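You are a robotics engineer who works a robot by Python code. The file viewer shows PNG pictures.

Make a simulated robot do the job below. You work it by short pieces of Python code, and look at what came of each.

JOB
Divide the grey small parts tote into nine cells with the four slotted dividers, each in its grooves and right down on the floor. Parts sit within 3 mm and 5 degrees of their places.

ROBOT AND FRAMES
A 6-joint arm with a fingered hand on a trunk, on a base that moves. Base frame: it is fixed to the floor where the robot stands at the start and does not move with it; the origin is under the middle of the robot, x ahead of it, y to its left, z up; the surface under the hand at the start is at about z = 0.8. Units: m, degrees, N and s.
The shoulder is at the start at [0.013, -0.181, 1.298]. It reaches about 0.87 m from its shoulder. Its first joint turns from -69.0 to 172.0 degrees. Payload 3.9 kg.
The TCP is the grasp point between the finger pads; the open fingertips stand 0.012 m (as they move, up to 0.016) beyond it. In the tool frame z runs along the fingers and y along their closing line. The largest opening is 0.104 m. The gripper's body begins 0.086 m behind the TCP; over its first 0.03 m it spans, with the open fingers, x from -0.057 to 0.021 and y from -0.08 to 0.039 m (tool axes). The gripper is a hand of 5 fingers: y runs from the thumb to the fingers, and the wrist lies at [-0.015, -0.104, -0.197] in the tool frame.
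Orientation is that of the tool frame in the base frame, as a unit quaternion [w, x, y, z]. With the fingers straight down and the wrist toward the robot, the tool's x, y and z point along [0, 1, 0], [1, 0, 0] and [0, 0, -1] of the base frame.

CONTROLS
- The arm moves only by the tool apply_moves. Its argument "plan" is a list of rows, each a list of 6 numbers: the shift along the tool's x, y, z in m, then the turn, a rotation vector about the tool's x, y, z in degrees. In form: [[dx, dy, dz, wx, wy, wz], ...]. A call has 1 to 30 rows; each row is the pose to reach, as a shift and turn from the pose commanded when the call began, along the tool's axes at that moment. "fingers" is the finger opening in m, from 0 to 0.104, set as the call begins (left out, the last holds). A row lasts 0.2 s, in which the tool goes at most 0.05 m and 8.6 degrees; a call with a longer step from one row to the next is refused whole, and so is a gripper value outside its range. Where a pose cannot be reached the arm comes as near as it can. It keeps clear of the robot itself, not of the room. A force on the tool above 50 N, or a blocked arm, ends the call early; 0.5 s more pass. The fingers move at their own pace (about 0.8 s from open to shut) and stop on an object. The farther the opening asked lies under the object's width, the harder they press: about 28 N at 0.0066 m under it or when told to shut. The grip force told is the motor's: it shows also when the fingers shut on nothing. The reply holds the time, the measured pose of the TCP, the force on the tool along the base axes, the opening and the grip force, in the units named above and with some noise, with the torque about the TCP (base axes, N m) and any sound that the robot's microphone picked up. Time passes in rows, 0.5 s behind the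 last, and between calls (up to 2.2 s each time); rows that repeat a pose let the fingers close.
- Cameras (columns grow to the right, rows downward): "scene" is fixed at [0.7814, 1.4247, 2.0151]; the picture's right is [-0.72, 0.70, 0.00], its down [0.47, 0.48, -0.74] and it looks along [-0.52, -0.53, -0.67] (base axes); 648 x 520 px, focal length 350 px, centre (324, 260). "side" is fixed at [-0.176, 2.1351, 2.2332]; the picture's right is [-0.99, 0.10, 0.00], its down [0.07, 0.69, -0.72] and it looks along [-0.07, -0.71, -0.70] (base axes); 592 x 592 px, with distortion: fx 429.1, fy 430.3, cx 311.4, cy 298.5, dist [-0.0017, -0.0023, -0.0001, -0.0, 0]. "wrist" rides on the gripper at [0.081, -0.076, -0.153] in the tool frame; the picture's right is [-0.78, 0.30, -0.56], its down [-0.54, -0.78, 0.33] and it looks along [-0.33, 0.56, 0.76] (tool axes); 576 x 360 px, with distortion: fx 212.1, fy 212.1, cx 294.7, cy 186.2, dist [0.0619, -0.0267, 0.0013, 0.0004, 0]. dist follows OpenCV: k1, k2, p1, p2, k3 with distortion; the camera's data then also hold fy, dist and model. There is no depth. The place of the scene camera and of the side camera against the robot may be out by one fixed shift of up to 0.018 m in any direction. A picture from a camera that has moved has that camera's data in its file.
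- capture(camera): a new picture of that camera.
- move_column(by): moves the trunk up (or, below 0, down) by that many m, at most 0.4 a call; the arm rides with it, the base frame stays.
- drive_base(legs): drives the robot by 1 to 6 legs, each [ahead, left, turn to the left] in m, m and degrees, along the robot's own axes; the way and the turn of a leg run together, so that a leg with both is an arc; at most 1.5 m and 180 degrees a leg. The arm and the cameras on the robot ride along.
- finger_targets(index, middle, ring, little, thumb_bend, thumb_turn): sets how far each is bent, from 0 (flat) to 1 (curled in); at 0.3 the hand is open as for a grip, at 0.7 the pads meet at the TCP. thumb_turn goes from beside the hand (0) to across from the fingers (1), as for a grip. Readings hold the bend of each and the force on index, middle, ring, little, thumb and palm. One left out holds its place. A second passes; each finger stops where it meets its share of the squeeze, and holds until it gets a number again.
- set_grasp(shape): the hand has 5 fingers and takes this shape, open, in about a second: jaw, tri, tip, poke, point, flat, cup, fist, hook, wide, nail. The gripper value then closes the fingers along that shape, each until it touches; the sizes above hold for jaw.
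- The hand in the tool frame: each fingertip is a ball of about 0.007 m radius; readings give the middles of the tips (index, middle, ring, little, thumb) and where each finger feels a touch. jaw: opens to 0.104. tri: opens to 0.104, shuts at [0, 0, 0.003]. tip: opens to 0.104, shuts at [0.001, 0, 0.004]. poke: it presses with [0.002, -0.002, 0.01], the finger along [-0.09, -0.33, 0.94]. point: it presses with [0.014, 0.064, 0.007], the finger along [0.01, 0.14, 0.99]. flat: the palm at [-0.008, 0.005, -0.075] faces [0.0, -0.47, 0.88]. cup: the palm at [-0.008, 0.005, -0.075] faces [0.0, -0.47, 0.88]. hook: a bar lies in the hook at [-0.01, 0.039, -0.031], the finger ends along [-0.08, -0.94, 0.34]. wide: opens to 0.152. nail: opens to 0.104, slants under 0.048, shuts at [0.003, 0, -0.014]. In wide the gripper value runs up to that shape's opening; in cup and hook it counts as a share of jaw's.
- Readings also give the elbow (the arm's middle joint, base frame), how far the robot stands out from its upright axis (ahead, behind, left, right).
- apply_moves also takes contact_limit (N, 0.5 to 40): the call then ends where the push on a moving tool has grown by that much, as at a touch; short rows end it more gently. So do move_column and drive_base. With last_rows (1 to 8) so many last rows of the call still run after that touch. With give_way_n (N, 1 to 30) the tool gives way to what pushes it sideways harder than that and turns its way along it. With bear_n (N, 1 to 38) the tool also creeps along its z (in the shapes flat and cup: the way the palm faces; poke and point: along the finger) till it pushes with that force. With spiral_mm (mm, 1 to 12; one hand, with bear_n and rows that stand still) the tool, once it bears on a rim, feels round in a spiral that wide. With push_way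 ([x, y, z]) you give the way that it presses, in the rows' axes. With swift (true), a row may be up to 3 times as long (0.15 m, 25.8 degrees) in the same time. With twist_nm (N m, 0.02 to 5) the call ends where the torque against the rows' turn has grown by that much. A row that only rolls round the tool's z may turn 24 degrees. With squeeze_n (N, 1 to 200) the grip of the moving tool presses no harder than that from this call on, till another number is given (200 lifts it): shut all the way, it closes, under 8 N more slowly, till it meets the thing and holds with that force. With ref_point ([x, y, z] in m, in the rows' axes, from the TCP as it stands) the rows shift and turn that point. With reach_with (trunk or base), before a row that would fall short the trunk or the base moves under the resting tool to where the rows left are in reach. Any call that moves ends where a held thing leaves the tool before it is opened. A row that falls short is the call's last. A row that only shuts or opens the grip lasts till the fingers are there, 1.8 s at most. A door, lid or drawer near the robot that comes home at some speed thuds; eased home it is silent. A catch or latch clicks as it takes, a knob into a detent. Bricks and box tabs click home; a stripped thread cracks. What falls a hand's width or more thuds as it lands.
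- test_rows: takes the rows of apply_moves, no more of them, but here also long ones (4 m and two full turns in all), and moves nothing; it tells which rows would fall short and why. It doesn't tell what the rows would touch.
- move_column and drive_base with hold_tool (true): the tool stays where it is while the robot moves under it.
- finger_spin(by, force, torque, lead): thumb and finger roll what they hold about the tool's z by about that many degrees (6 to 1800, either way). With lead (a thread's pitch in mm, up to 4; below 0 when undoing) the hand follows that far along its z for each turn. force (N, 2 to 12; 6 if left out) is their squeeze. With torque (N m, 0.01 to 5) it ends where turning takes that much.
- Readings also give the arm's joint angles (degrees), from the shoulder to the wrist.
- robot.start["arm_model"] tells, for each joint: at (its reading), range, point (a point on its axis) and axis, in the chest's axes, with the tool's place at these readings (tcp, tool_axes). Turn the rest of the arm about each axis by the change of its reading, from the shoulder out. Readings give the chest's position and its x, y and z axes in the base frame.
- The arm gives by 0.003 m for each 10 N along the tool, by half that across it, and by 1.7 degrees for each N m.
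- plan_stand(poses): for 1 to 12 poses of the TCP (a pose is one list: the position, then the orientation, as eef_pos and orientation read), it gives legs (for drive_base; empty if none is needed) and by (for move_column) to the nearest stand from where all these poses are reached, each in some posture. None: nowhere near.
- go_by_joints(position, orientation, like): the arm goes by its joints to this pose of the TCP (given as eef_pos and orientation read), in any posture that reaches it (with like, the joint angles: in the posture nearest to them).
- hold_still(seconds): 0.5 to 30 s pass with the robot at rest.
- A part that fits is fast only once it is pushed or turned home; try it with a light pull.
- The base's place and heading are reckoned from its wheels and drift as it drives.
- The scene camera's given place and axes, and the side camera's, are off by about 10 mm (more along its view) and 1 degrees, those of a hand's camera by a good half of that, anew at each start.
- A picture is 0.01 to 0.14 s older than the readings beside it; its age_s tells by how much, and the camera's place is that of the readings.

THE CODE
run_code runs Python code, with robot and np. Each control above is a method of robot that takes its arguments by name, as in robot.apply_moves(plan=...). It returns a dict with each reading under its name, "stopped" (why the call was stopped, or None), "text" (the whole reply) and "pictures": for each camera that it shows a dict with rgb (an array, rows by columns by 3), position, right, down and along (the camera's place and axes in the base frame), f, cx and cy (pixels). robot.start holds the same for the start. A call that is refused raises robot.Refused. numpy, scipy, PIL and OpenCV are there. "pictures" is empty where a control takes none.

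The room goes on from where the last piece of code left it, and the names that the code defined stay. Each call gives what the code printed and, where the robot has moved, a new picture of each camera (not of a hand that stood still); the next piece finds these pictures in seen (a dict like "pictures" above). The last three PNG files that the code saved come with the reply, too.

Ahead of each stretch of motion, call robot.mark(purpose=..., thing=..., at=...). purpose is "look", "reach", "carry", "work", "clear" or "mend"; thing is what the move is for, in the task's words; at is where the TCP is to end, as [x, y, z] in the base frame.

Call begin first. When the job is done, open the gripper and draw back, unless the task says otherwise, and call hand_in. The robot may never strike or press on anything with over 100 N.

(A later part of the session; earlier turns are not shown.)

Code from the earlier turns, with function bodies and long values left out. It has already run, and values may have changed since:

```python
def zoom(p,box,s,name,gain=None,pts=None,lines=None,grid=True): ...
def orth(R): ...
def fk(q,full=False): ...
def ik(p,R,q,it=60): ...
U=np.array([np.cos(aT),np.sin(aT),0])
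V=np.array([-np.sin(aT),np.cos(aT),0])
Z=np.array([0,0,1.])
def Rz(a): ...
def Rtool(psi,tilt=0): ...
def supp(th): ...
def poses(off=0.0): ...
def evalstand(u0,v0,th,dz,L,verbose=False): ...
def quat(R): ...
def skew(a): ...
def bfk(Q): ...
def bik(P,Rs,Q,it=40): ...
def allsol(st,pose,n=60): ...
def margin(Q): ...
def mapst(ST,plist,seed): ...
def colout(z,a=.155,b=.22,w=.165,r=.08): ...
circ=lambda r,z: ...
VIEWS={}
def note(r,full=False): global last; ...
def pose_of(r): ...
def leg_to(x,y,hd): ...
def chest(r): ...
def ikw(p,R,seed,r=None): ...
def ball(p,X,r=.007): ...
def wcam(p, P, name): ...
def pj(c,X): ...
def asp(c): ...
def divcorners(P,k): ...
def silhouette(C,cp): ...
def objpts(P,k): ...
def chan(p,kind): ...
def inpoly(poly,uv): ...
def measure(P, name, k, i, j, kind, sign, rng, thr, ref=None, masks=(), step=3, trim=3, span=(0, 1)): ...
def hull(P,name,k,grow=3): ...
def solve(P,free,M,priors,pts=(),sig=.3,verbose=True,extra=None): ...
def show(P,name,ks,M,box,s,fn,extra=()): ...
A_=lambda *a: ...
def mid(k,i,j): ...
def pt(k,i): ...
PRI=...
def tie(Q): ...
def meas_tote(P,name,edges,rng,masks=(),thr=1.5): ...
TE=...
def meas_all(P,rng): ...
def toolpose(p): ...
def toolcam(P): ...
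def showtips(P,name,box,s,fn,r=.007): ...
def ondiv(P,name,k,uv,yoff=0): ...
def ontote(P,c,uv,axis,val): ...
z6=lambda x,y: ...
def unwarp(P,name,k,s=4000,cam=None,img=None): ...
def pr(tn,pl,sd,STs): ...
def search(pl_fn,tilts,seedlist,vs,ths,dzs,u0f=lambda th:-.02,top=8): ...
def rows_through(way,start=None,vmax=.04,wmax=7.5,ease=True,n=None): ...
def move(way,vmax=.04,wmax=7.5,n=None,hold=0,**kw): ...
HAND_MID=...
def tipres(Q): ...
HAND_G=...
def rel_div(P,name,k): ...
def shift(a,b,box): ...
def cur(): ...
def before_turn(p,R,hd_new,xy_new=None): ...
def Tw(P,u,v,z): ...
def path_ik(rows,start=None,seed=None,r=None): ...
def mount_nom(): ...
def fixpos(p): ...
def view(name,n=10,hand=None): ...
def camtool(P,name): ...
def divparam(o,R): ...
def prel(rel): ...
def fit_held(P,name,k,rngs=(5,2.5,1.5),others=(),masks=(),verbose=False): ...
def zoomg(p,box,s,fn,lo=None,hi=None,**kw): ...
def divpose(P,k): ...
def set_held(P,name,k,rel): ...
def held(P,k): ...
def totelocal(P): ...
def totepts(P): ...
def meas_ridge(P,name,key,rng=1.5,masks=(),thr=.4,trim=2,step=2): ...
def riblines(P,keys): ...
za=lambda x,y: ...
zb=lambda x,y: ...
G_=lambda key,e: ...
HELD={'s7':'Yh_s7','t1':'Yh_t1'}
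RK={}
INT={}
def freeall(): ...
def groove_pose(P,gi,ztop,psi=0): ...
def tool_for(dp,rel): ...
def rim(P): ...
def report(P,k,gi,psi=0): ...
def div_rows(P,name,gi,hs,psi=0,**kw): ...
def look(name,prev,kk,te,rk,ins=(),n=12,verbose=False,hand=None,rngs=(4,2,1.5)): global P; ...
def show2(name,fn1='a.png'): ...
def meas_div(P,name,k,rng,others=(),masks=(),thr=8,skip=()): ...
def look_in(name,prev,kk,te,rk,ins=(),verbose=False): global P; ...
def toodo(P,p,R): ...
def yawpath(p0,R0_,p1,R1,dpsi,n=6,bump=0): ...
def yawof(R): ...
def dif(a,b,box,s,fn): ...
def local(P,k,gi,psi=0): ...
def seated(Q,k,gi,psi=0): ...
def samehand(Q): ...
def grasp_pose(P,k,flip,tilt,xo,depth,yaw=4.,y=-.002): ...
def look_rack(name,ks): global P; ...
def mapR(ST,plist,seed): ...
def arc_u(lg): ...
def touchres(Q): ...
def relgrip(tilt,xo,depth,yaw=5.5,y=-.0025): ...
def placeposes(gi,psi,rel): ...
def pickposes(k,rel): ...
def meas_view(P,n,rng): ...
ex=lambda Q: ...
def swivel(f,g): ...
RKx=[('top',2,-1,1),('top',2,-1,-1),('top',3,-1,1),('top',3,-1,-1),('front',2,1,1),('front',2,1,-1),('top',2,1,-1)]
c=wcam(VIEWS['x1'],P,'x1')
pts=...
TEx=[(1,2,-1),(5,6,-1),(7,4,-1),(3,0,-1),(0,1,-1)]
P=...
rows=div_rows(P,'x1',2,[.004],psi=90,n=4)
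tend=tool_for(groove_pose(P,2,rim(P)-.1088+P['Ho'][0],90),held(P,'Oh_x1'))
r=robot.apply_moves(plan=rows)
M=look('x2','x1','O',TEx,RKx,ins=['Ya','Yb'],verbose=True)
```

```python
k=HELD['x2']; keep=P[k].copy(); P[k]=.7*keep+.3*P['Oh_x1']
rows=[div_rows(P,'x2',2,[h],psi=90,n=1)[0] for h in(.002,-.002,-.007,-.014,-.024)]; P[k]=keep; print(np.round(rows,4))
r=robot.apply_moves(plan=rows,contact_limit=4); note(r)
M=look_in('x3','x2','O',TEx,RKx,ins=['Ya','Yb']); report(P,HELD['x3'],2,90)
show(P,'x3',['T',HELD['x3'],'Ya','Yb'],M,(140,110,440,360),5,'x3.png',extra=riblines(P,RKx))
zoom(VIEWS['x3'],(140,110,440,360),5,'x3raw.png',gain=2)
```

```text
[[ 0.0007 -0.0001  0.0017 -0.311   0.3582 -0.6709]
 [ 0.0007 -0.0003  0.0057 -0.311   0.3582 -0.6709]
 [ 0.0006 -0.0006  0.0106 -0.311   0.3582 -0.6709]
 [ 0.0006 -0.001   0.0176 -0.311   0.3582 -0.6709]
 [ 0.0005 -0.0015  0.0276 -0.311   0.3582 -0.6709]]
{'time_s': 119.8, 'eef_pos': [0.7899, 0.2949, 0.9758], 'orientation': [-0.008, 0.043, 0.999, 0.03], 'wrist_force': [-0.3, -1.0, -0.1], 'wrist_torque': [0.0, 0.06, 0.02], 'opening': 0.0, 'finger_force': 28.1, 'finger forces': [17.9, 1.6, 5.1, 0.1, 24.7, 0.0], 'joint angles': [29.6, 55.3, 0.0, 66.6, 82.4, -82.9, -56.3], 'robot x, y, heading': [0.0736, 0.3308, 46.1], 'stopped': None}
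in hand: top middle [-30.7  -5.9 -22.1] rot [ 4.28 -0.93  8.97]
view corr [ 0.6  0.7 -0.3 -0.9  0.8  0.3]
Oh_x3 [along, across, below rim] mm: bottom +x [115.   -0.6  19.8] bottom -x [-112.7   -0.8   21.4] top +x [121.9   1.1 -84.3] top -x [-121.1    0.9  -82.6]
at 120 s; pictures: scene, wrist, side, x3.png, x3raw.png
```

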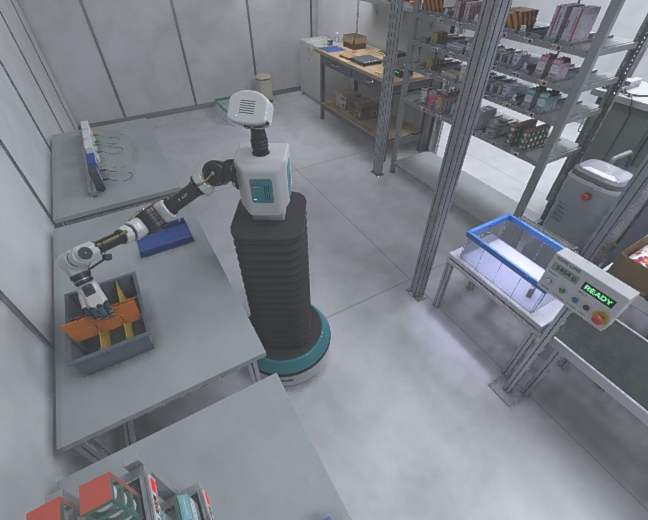

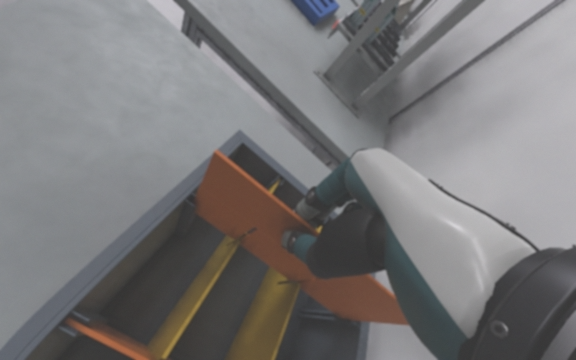

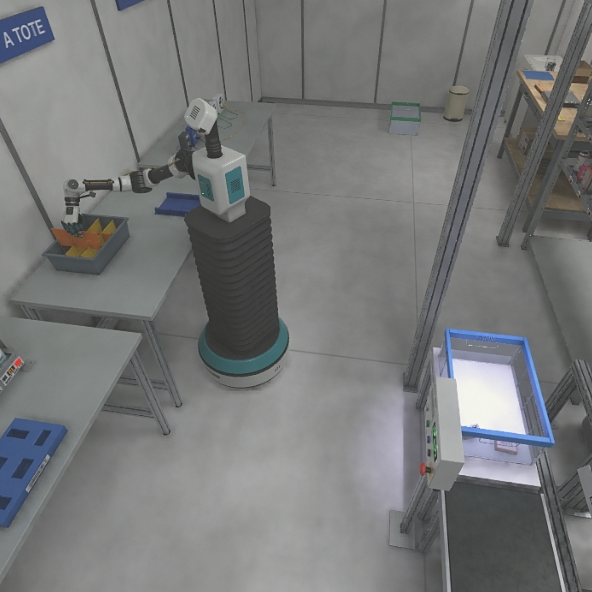

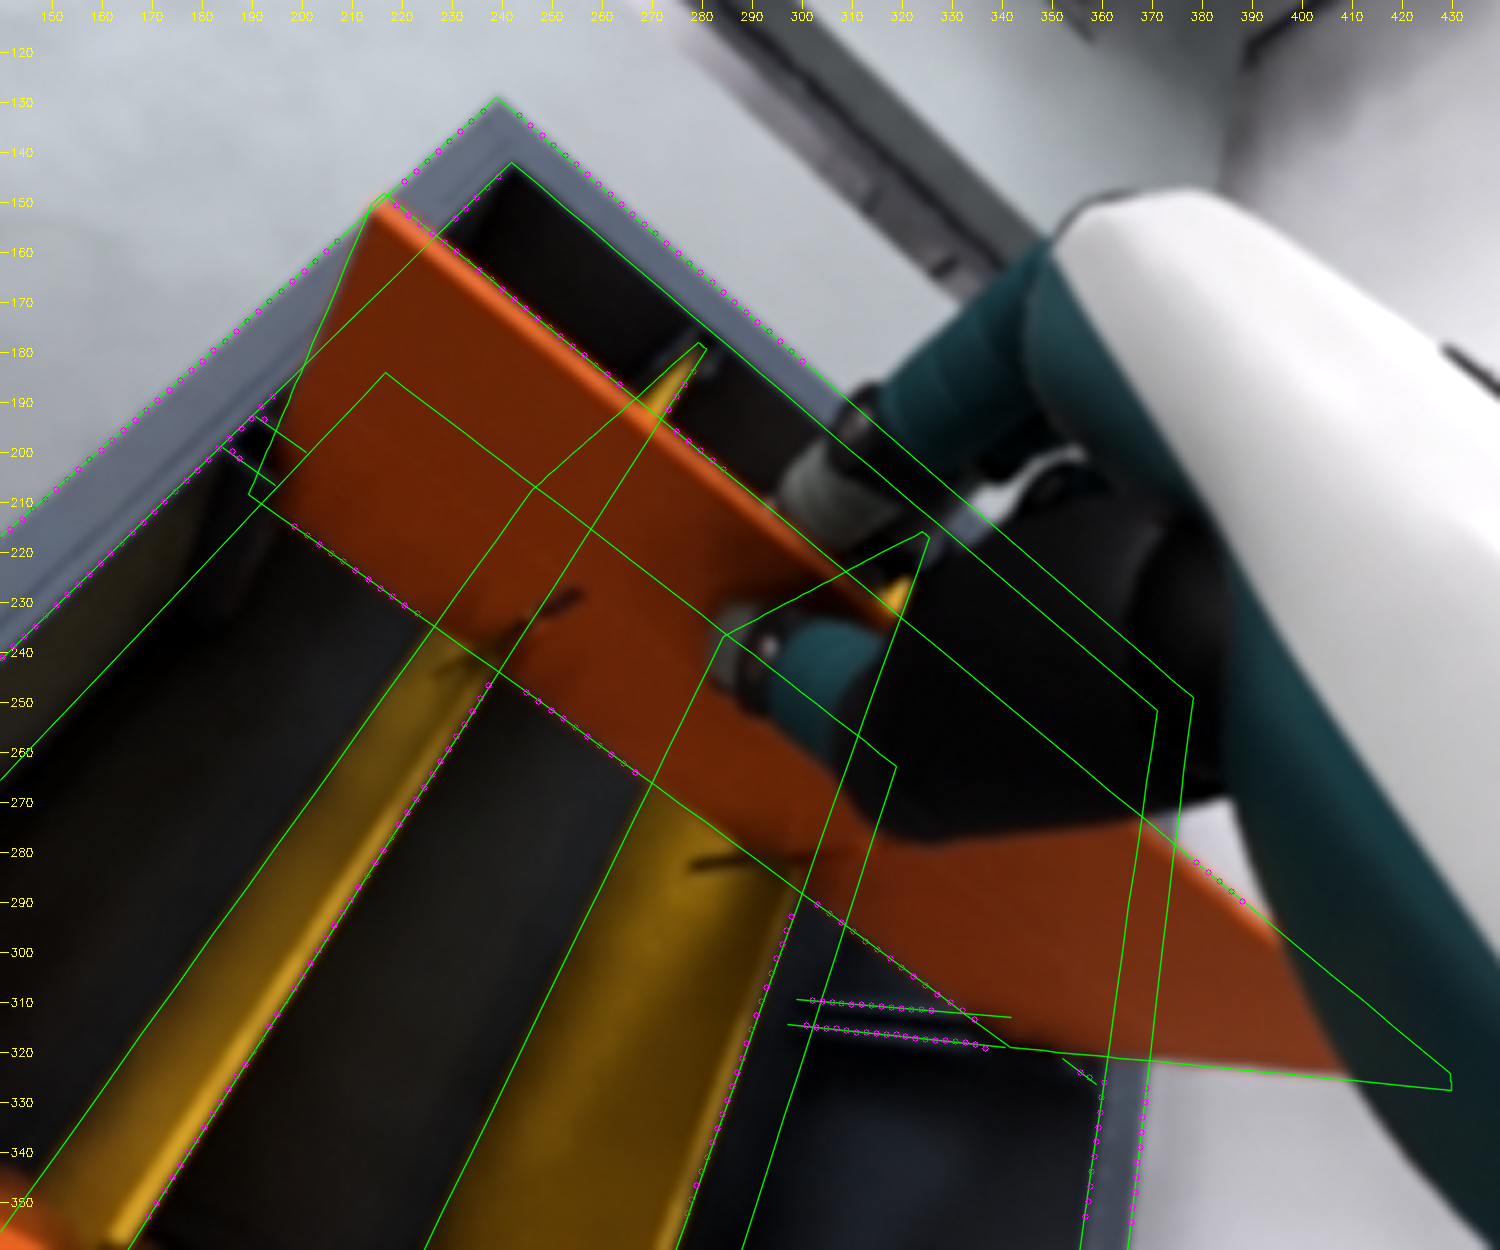

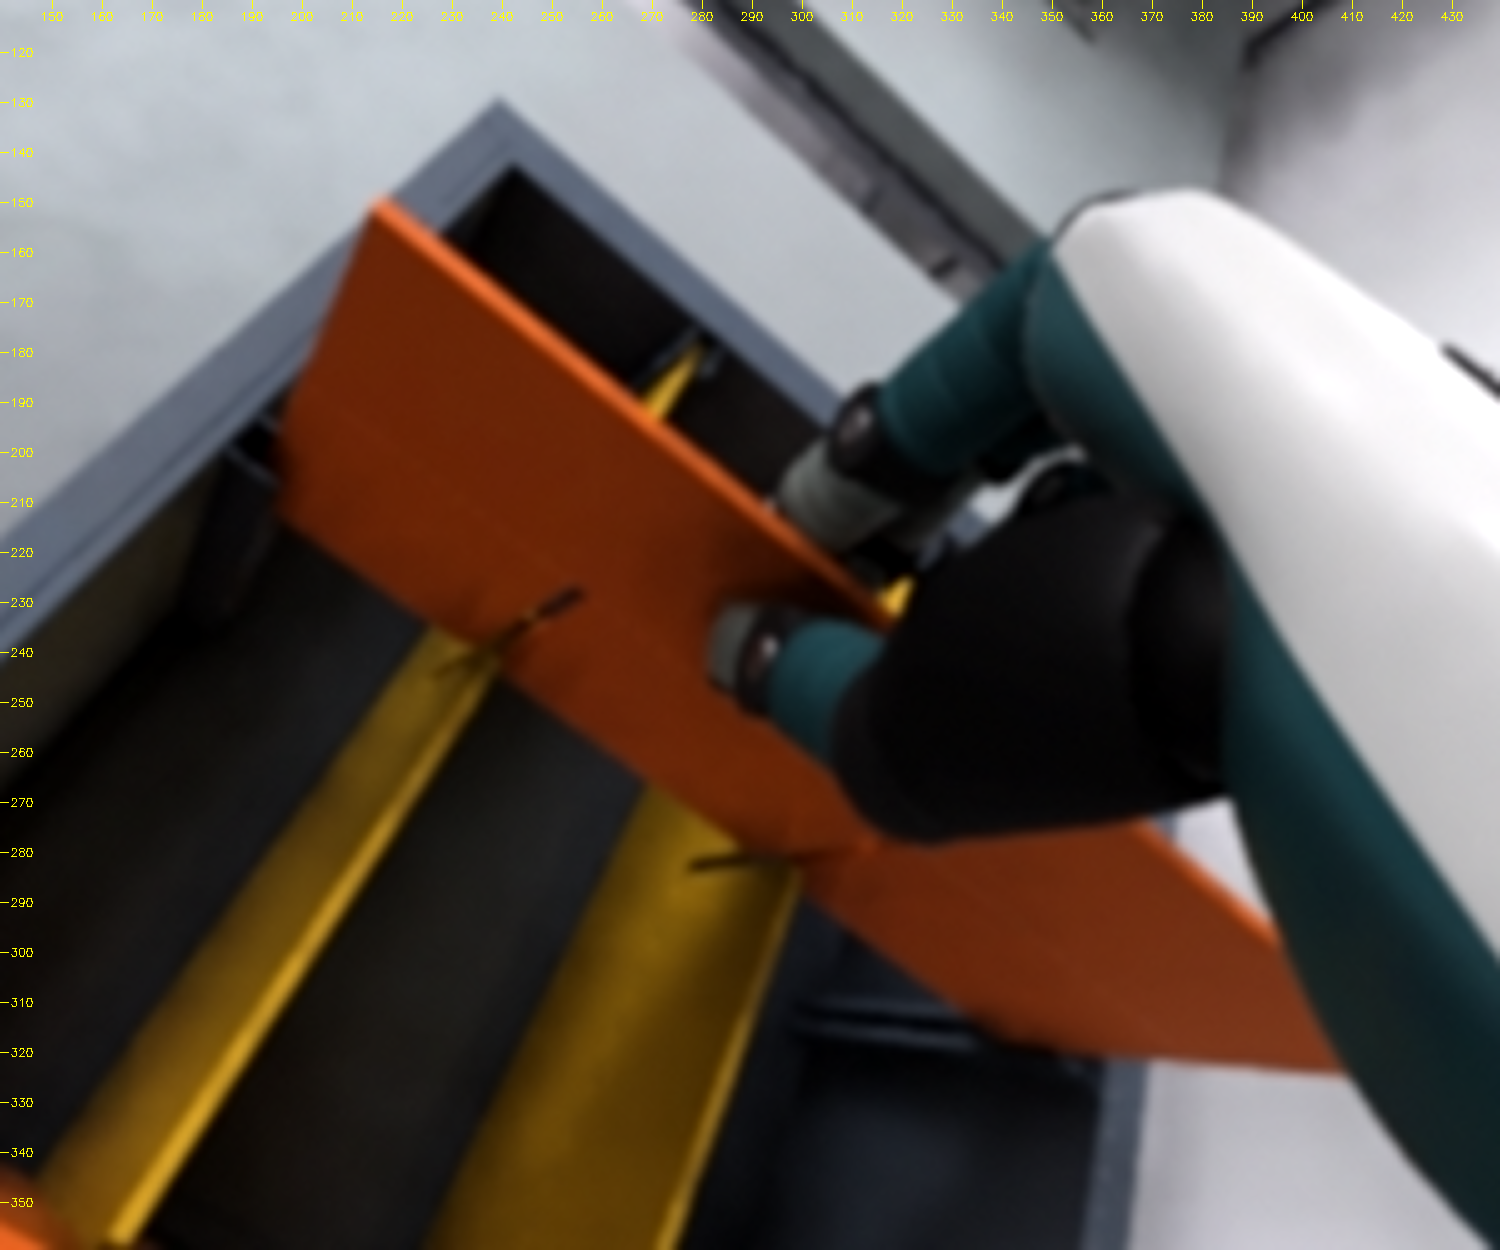

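```python
k=HELD['x3']; keep=P[k].copy(); P[k]=.6*keep+.4*P['Oh_x2']
hs=(-.032,-.044,-.056,-.068,-.080,-.092,-.102,-.108,-.113,-.118)
rows=[div_rows(P,'x3',2,[h],psi=90,n=1)[0] for h in hs]; P[k]=keep
print(np.round(rows,4)); print(path_ik(np.array(rows))[-1])
r=robot.apply_moves(plan=rows,contact_limit=10); note(r)
M=look_in('x4','x3','O',TEx,RKx,ins=['Ya','Yb']); report(P,HELD['x4'],2,90)
show(P,'x4',['T',HELD['x4'],'Ya','Yb'],M,(120,60,480,360),4,'x4.png',extra=riblines(P,RKx))
zoom(VIEWS['x4'],(120,60,480,360),4,'x4raw.png',gain=2)
```

```text
[[-0.0006 -0.0015  0.011  -0.5672 -0.4029 -0.0821]
 [-0.0008 -0.0022  0.0229 -0.5672 -0.4029 -0.0821]
 [-0.0011 -0.003   0.0349 -0.5672 -0.4029 -0.0821]
 [-0.0013 -0.0037  0.0469 -0.5672 -0.4029 -0.0821]
 [-0.0016 -0.0044  0.0589 -0.5672 -0.4029 -0.0821]
 [-0.0018 -0.0051  0.0708 -0.5672 -0.4029 -0.0821]
 [-0.002  -0.0057  0.0808 -0.5672 -0.4029 -0.0821]
 [-0.0021 -0.0061  0.0868 -0.5672 -0.4029 -0.0821]
 [-0.0022 -0.0064  0.0918 -0.5672 -0.4029 -0.0821]
 [-0.0023 -0.0067  0.0968 -0.5672 -0.4029 -0.0821]]
[ 33.  47.  49.  77. -78. -72.   0.  24.]
{'time_s': 124.4, 'eef_pos': [0.7907, 0.2938, 0.8875], 'orientation': [-0.005, 0.043, 0.998, 0.039], 'wrist_force': [-0.7, -1.7, 1.0], 'wrist_torque': [0.01, 0.06, -0.03], 'opening': 0.0, 'finger_force': 27.9, 'finger forces': [19.6, 1.0, 4.1, 0.1, 26.7, 0.1], 'joint angles': [31.2, 48.4, 0.0, 52.5, 78.5, -77.6, -69.3], 'robot x, y, heading': [0.0736, 0.3308, 46.1], 'stopped': "stopped in row 10: the force on the tool changed by as much as was asked; the commanded pose now lies on the row's line, as far along as the tool got"}
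in hand: top middle [-30.7  -5.6 -22.4] rot [ 4.28 -0.96  8.92]
view corr [-0.2  0.4  0.  -1.2 -2.3  3.6]
Oh_x4 [along, across, below rim] mm: bottom +x [113.8  -0.1 108.2] bottom -x [-114.     0.1  107.8] top +x [121.5  -0.1   4.1] top -x [-121.4    0.1    3.7]
at 124 s; pictures: scene, wrist, side, x4.png, x4raw.png
```

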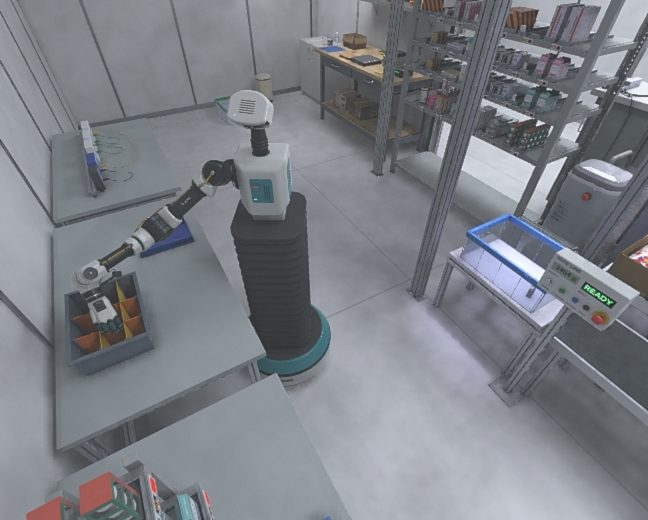

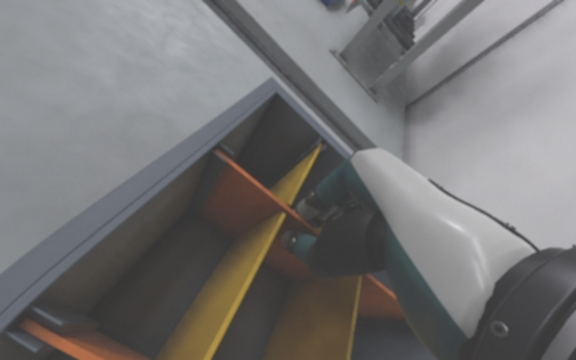

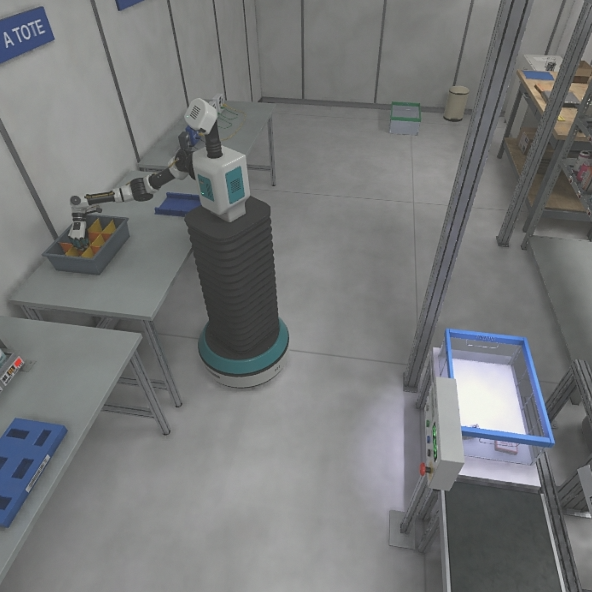

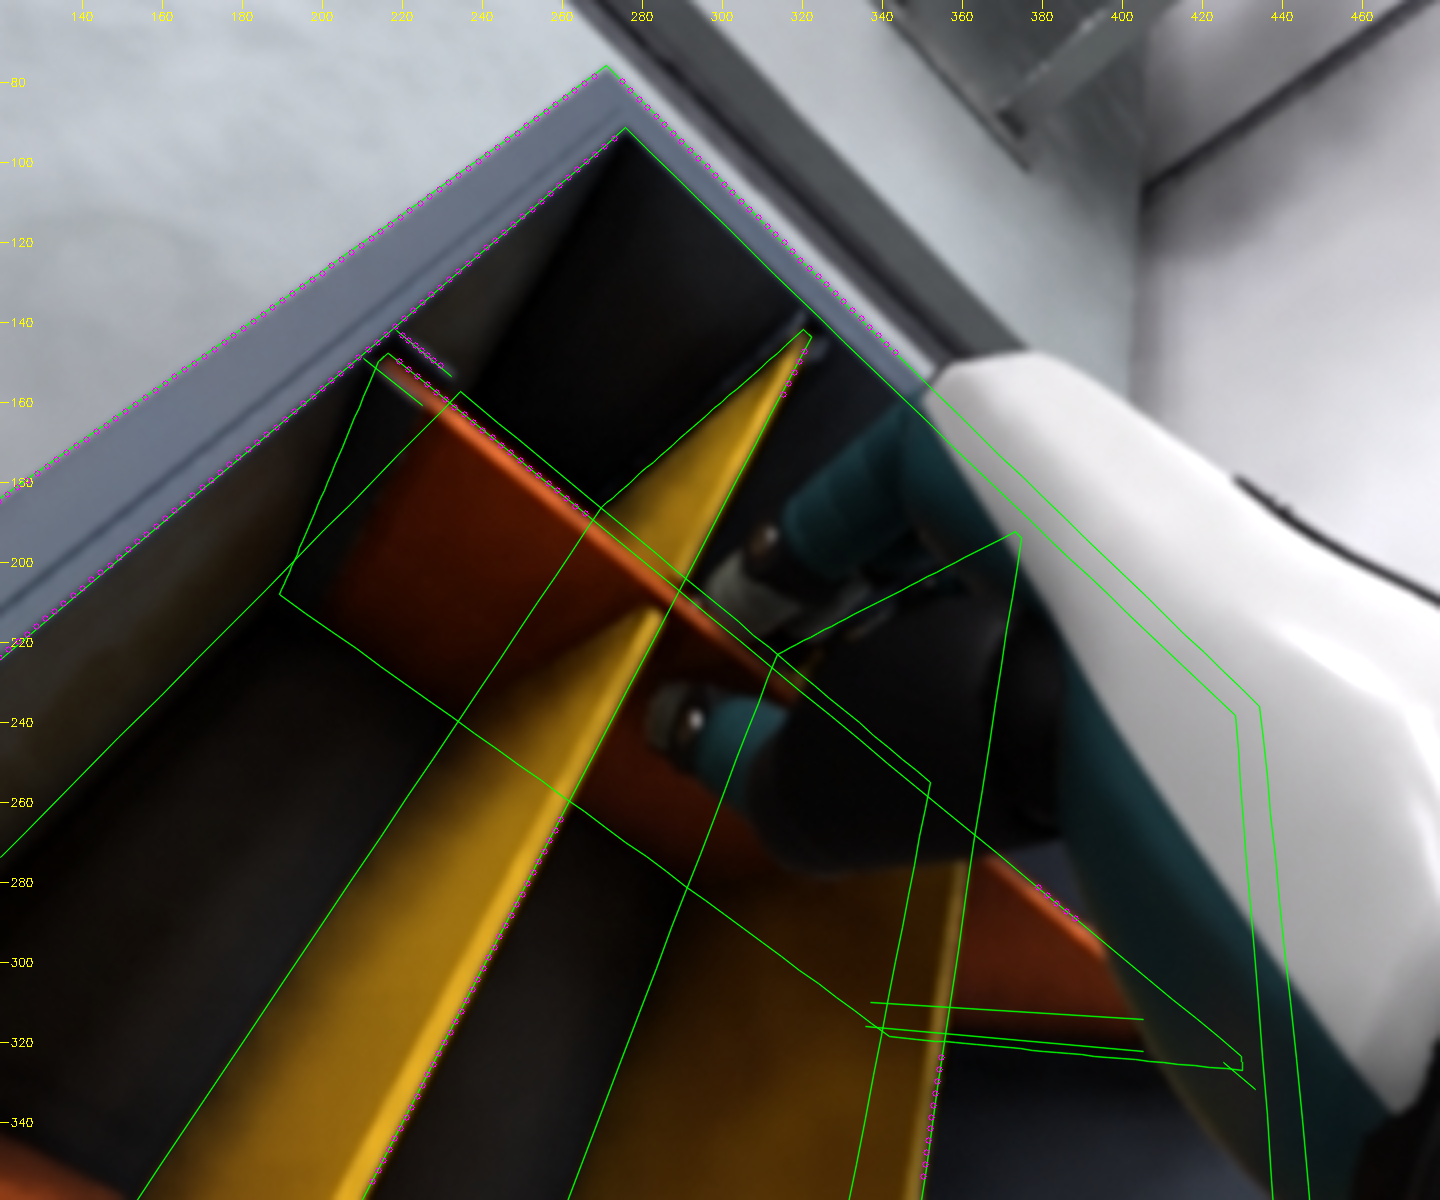

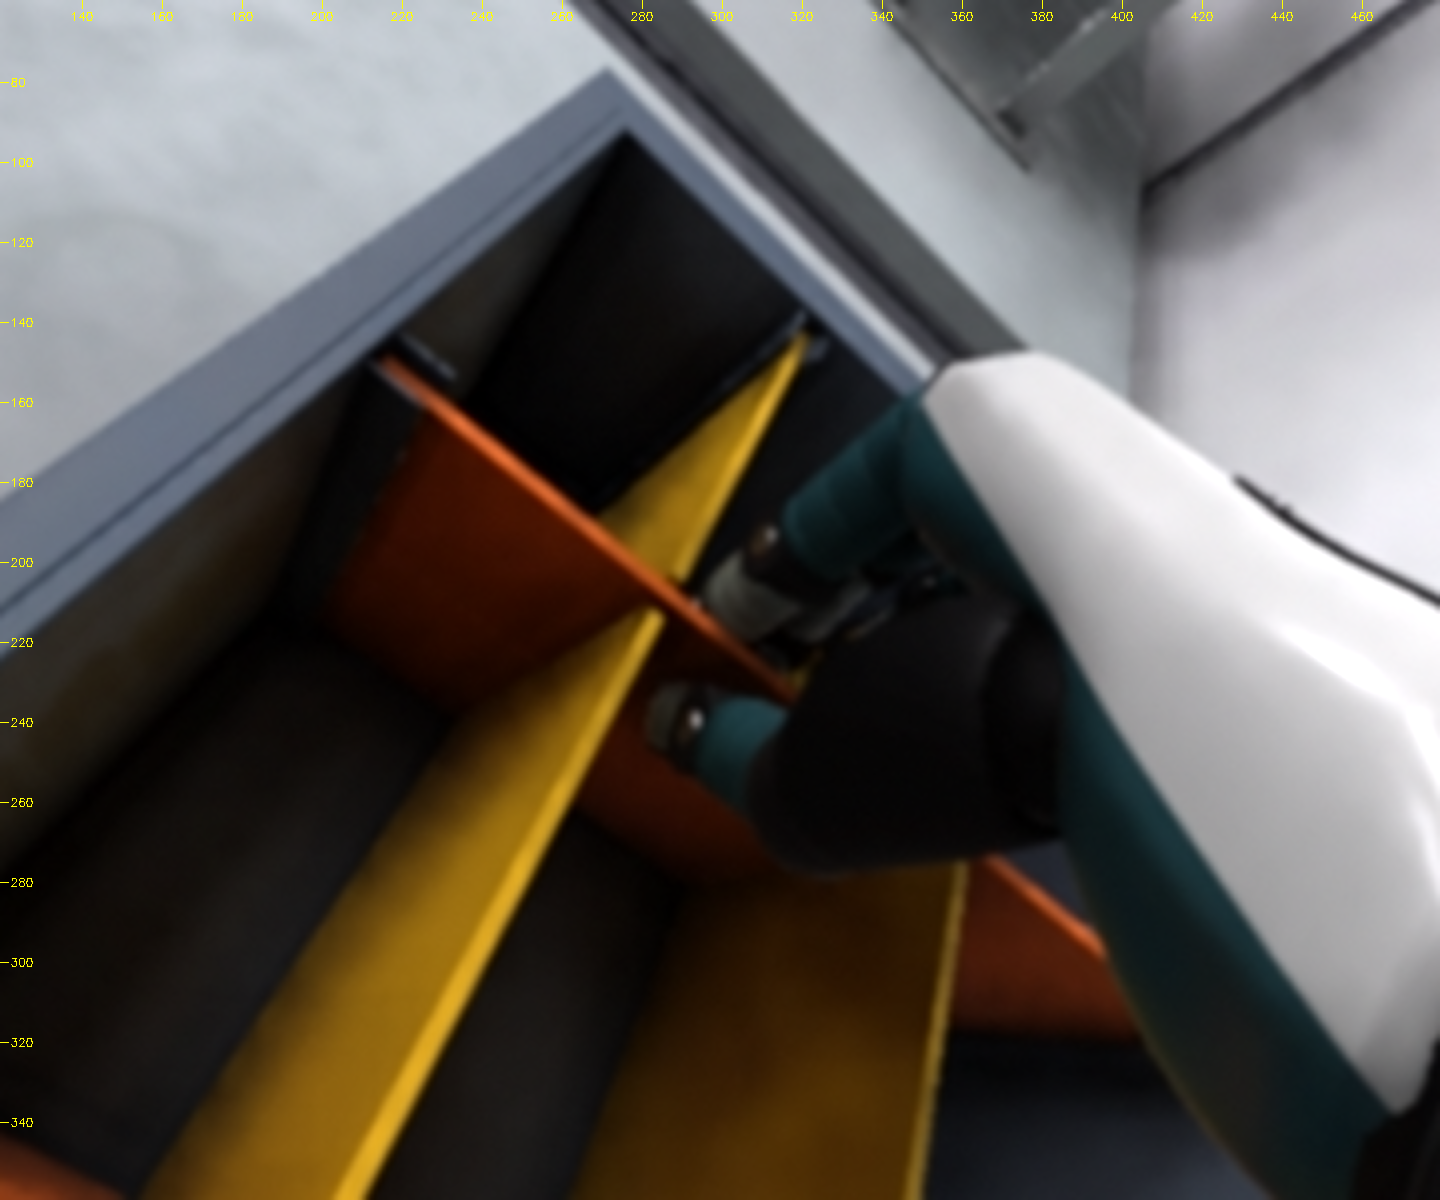

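```python
o,Rd_=divpose(P,HELD['x4']); P['Ob']=np.r_[o,yawof(Rd_),0,0]; print(P['Ob'].round(4))
tp,tR=camtool(P,'x4'); tc_=toolcam(P); c0=wcam(VIEWS['x4'],P,'x4')
keyp=[]
for k in('Ya','Yb','Oa','Ob'):
    X=divcorners(P,k); a,b_=(X[0]+X[2])/2,(X[4]+X[6])/2; keyp+=[a+(b_-a)*t for t in(0,.1,.5,.9,1)]
keyp=np.array(keyp+list(totepts(P)[:4]))
res=[]
for du in np.arange(-.26,.01,.04):
  for dv in np.arange(-.3,.01,.04):
    for dz in(.12,.16,.2):
      for yw in(0,-20,-40,-60):
        p_=tp+du*U+dv*V+dz*Z; R_=Rz(np.radians(yw))@tR; c=dict(c0); c['position']=p_+R_@tc_['position']; c['R']=tc_['R']@R_.T
        q=(keyp-c['position'])@c['R'].T; uv=pj(c,keyp); ok=(q[:,2]>0)&(np.hypot(q[:,0],q[:,1])<1.7*q[:,2])&(uv[:,0]>5)&(uv[:,0]<570)&(uv[:,1]>5)&(uv[:,1]<355)&~inpoly(HAND_G,uv)
        res.append((ok.sum(),du,dv,dz,yw,np.linalg.norm([du,dv,dz])+abs(yw)*.002))
res=np.array(res); res=res[np.lexsort((res[:,5],-res[:,0]))]; print(len(keyp)); print(res[:12].round(3))
for n in(23,22,21,20): print(res[res[:,0]==n][:2].round(3))
```

```text
[0.8185 0.2758 0.9093 1.322  0.     0.    ]
24
[[ 23.     -0.02   -0.22    0.12  -60.      0.371]
 [ 23.     -0.06   -0.22    0.16  -60.      0.399]
 [ 23.     -0.02   -0.3     0.16  -40.      0.421]
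 [ 23.     -0.06   -0.22    0.2   -60.      0.423]
 [ 23.     -0.02   -0.26    0.16  -60.      0.426]
 [ 23.     -0.02   -0.3     0.2   -40.      0.441]
 [ 23.     -0.02   -0.26    0.2   -60.      0.449]
 [ 23.     -0.06   -0.26    0.2   -60.      0.453]
 [ 23.     -0.02   -0.3     0.2   -60.      0.481]
 [ 23.     -0.06   -0.3     0.2   -60.      0.486]
 [ 22.     -0.02   -0.26    0.16  -40.      0.386]
 [ 22.     -0.02   -0.22    0.16  -60.      0.393]]
[[ 23.     -0.02   -0.22    0.12  -60.      0.371]
 [ 23.     -0.06   -0.22    0.16  -60.      0.399]]
[[ 22.     -0.02   -0.26    0.16  -40.      0.386]
 [ 22.     -0.02   -0.22    0.16  -60.      0.393]]
[[ 21.     -0.02   -0.14    0.2   -40.      0.325]
 [ 21.     -0.02   -0.3     0.16  -20.      0.381]]
[[ 20.     -0.02   -0.1     0.12  -60.      0.277]
 [ 20.     -0.02   -0.18    0.12  -40.      0.297]]
at 124 s; pictures: none, as the robot has not moved
```

```python
pe=tp-.06*U-.10*V+.16*Z; Re=Rz(np.radians(-20))@tR
way=[(tp+.055*Z,tR),(tp+.10*Z-.012*U-.02*V,Rz(np.radians(-5))@tR),(pe,Re)]
rows=[[0.]*6]+rows_through(way,start=(tp,tR),vmax=.03); print(np.round(rows,3)); print(path_ik(np.array(rows))[-1]); t=robot.test_rows(plan=rows)['text']; print(t)
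if 'every row' in t:
    robot.mark(purpose='clear',thing='second orange divider',at=[float(x) for x in toodo(P,pe,Re)[0]])
    r=robot.apply_moves(plan=rows,fingers=.03); note(r)
    pw=view('x5',16,HAND_MID)
    zoom(VIEWS['x5'],(0,40,480,360),3,'x5raw.png',gain=1.6)
    show(P,'x5',['T','Ya','Yb','Oa','Ob'],[],(0,40,480,360),3,'x5.png')
```

```text
[[ 0.     0.     0.     0.     0.     0.   ]
 [ 0.     0.001 -0.013 -0.     0.     0.   ]
 [ 0.     0.003 -0.04  -0.     0.     0.   ]
 [ 0.004  0.001 -0.066 -0.012 -0.094  1.248]
 [ 0.013 -0.007 -0.091 -0.036 -0.296  3.912]
 [ 0.025 -0.02  -0.11  -0.067 -0.541  7.164]
 [ 0.039 -0.036 -0.126 -0.1   -0.817 10.815]
 [ 0.054 -0.053 -0.142 -0.134 -1.093 14.466]
 [ 0.069 -0.069 -0.158 -0.168 -1.369 18.117]
 [ 0.076 -0.077 -0.166 -0.185 -1.507 19.942]]
[-27.  103.  114.   95.  -18.   -1.  176.9   3. ]
would fall short: row 7, 8, 9, 10 (row 7: the arm can't take that pose from this posture; short by 0.006 m and 1.0 degrees; the last pose is in reach with the trunk moved by -0.35 m; with reach_with the robot looks for a place from which the rows are in reach)
fingertips at the last pose, as now bent (base frame): [[0.706, 0.217, 1.042], [0.721, 0.21, 1.043], [0.735, 0.2, 1.047], [0.749, 0.194, 1.058], [0.706, 0.204, 1.044]]
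at 124 s; pictures: scene, wrist, side
```

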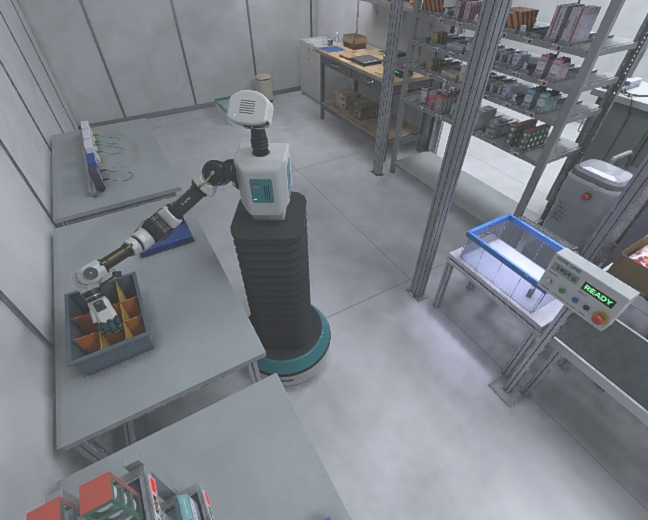

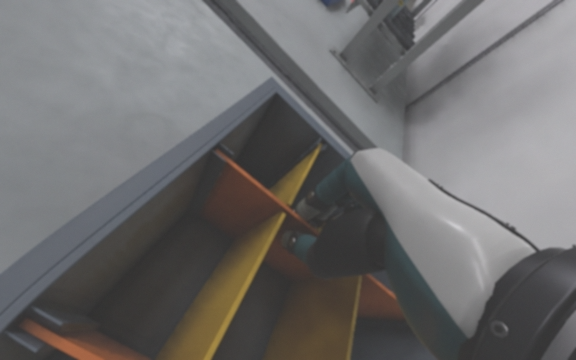

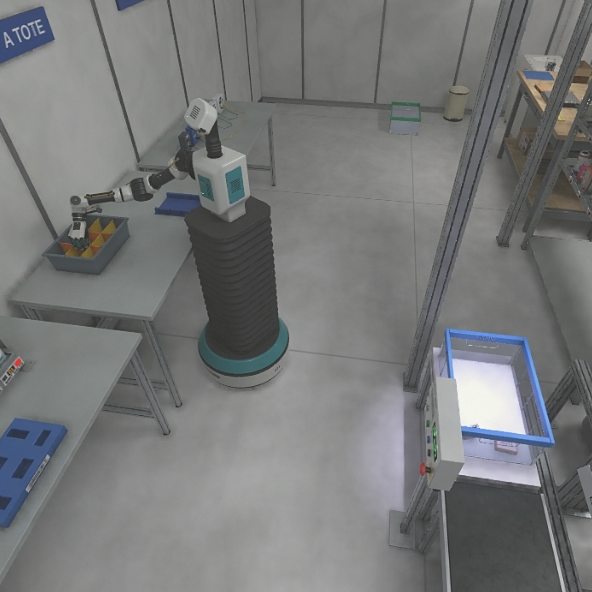

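```python
pc,Rcur=cur(); out=[]
for du in(-.12,-.08,-.04):
  for dv in(-.14,-.10,-.06,-.02):
    for yw in(0,-20,-40,-60):
        pe=pc+du*U+dv*V+.15*Z; Re=Rz(np.radians(yw))@Rcur
        way=[(pc+.055*Z,Rcur),(pc+.10*Z+.2*(du*U+dv*V),Rz(np.radians(yw*.25))@Rcur),(pe,Re)]
        rw=rows_through(way,start=(pc,Rcur),vmax=.03); q=path_ik(np.array(rw),start=(pc,Rcur))
        p_=tp+du*U+dv*V+.15*Z; R_=Rz(np.radians(yw))@tR; c=dict(c0); c['position']=p_+R_@tc_['position']; c['R']=tc_['R']@R_.T
        qq=(keyp-c['position'])@c['R'].T; uv=pj(c,keyp); ok=(qq[:,2]>0)&(np.hypot(qq[:,0],qq[:,1])<1.7*qq[:,2])&(uv[:,0]>5)&(uv[:,0]<570)&(uv[:,1]>5)&(uv[:,1]<355)&~inpoly(HAND_G,uv)
        out.append((du,dv,yw,q[:,6].max(),q[:,7].min(),ok.sum()))
out=np.array(out); print(out[(out[:,3]<1)&(out[:,4]>12)])
```

```text
[]
at 124 s; pictures: none, as the robot has not moved
```

```python
print(out.round(2))
rw=rows_through([(pc+.15*Z,Rcur)],start=(pc,Rcur),vmax=.03); print(path_ik(np.array(rw),start=(pc,Rcur)))
```

```text
[[ -0.12  -0.14   0.   222.3    1.     4.  ]
 [ -0.12  -0.14 -20.   318.6   -0.     9.  ]
 [ -0.12  -0.14 -40.   397.8    0.    14.  ]
 [ -0.12  -0.14 -60.   405.    -1.    15.  ]
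 [ -0.12  -0.1    0.   162.1   -1.     9.  ]
 [ -0.12  -0.1  -20.   242.8   -1.     7.  ]
 [ -0.12  -0.1  -40.   352.9   -0.    12.  ]
 [ -0.12  -0.1  -60.   344.7    0.    12.  ]
 [ -0.12  -0.06   0.   109.2   -2.     9.  ]
 [ -0.12  -0.06 -20.   175.     7.     8.  ]
 [ -0.12  -0.06 -40.   276.8    0.     8.  ]
 [ -0.12  -0.06 -60.   304.    -1.    14.  ]
 [ -0.12  -0.02   0.    56.9    5.     5.  ]
 [ -0.12  -0.02 -20.   112.5   -4.     7.  ]
 [ -0.12  -0.02 -40.   168.6    1.     9.  ]
 [ -0.12  -0.02 -60.   159.3   -5.    12.  ]
 [ -0.08  -0.14   0.   186.9    0.     9.  ]
 [ -0.08  -0.14 -20.   272.8    3.    10.  ]
 [ -0.08  -0.14 -40.   371.5    2.    17.  ]
 [ -0.08  -0.14 -60.   420.7   -1.    16.  ]
 [ -0.08  -0.1    0.   134.1    0.     7.  ]
 [ -0.08  -0.1  -20.   197.2    0.     9.  ]
 [ -0.08  -0.1  -40.   311.1   -0.    15.  ]
 [ -0.08  -0.1  -60.   355.6   -4.    17.  ]
 [ -0.08  -0.06   0.    75.4    0.    10.  ]
 [ -0.08  -0.06 -20.   132.6   -4.    12.  ]
 [ -0.08  -0.06 -40.   218.8   -1.     8.  ]
 [ -0.08  -0.06 -60.   241.    -2.    14.  ]
 [ -0.08  -0.02   0.    18.3   -4.     9.  ]
 [ -0.08  -0.02 -20.    70.1   -2.     9.  ]
 [ -0.08  -0.02 -40.   136.3   -1.    12.  ]
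 [ -0.08  -0.02 -60.   121.1   -2.    12.  ]
 [ -0.04  -0.14   0.    91.5    2.    12.  ]
 [ -0.04  -0.14 -20.   203.4    8.    12.  ]
 [ -0.04  -0.14 -40.   305.2   -2.    17.  ]
 [ -0.04  -0.14 -60.   393.6    1.    18.  ]
 [ -0.04  -0.1    0.    53.2    2.    12.  ]
 [ -0.04  -0.1  -20.   143.9    4.     8.  ]
 [ -0.04  -0.1  -40.   229.5    6.    15.  ]
 [ -0.04  -0.1  -60.   293.     3.    19.  ]
 [ -0.04  -0.06   0.    10.5    1.     9.  ]
 [ -0.04  -0.06 -20.    88.6   -2.    12.  ]
 [ -0.04  -0.06 -40.   154.1    7.    12.  ]
 [ -0.04  -0.06 -60.   187.5   -3.    16.  ]
 [ -0.04  -0.02   0.     0.1   10.    11.  ]
 [ -0.04  -0.02 -20.    29.9   -5.    10.  ]
 [ -0.04  -0.02 -40.    78.3   -5.    12.  ]
 [ -0.04  -0.02 -60.    86.2   -4.    13.  ]]
[[ 32.  49.  54.  79. -79. -68.   0.  29.]
 [ 30.  52.  59.  81. -80. -63.   0.  33.]
 [ 30.  54.  64.  82. -81. -59.   0.  31.]
 [ 31.  56.  67.  84. -83. -56.   0.  29.]
 [ 32.  58.  69.  85. -85. -53.   0.  27.]
 [ 33.  59.  70.  85. -87. -52.   0.  26.]]
at 124 s; pictures: none, as the robot has not moved
```

```python
rows=[[0.]*6]+rw; t=robot.test_rows(plan=rows)['text']; print(t)
if 'every row' in t:
    robot.mark(purpose='clear',thing='second orange divider',at=[float(x) for x in pc+.15*Z])
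    r=robot.apply_moves(plan=rows,fingers=.036); note(r)
    pw=view('x5',16,HAND_MID)
    zoom(VIEWS['x5'],(20,110,420,360),4,'x5raw.png',gain=1.6)
    show(P,'x5',['T','Ya','Yb','Oa','Ob'],[],(20,110,420,360),4,'x5.png')
```

```text
every row is in reach
fingertips at the last pose, as now bent (base frame): [[0.785, 0.299, 1.032], [0.802, 0.298, 1.033], [0.819, 0.293, 1.037], [0.834, 0.292, 1.048], [0.79, 0.287, 1.034]]
{'time_s': 127.6, 'eef_pos': [0.7905, 0.2955, 1.037], 'orientation': [-0.004, 0.042, 0.998, 0.039], 'wrist_force': [-0.1, 0.8, 0.4], 'wrist_torque': [0.01, 0.0, -0.03], 'opening': 0.0373, 'finger_force': 0.1, 'finger forces': [0.0, 0.0, 0.0, 0.1, 0.1, 0.1], 'joint angles': [31.6, 59.6, 0.0, 72.0, 85.7, -85.8, -50.7], 'robot x, y, heading': [0.0736, 0.3308, 46.1], 'stopped': None}
at 128 s; pictures: scene, wrist, side, x5raw.png, x5.png
```

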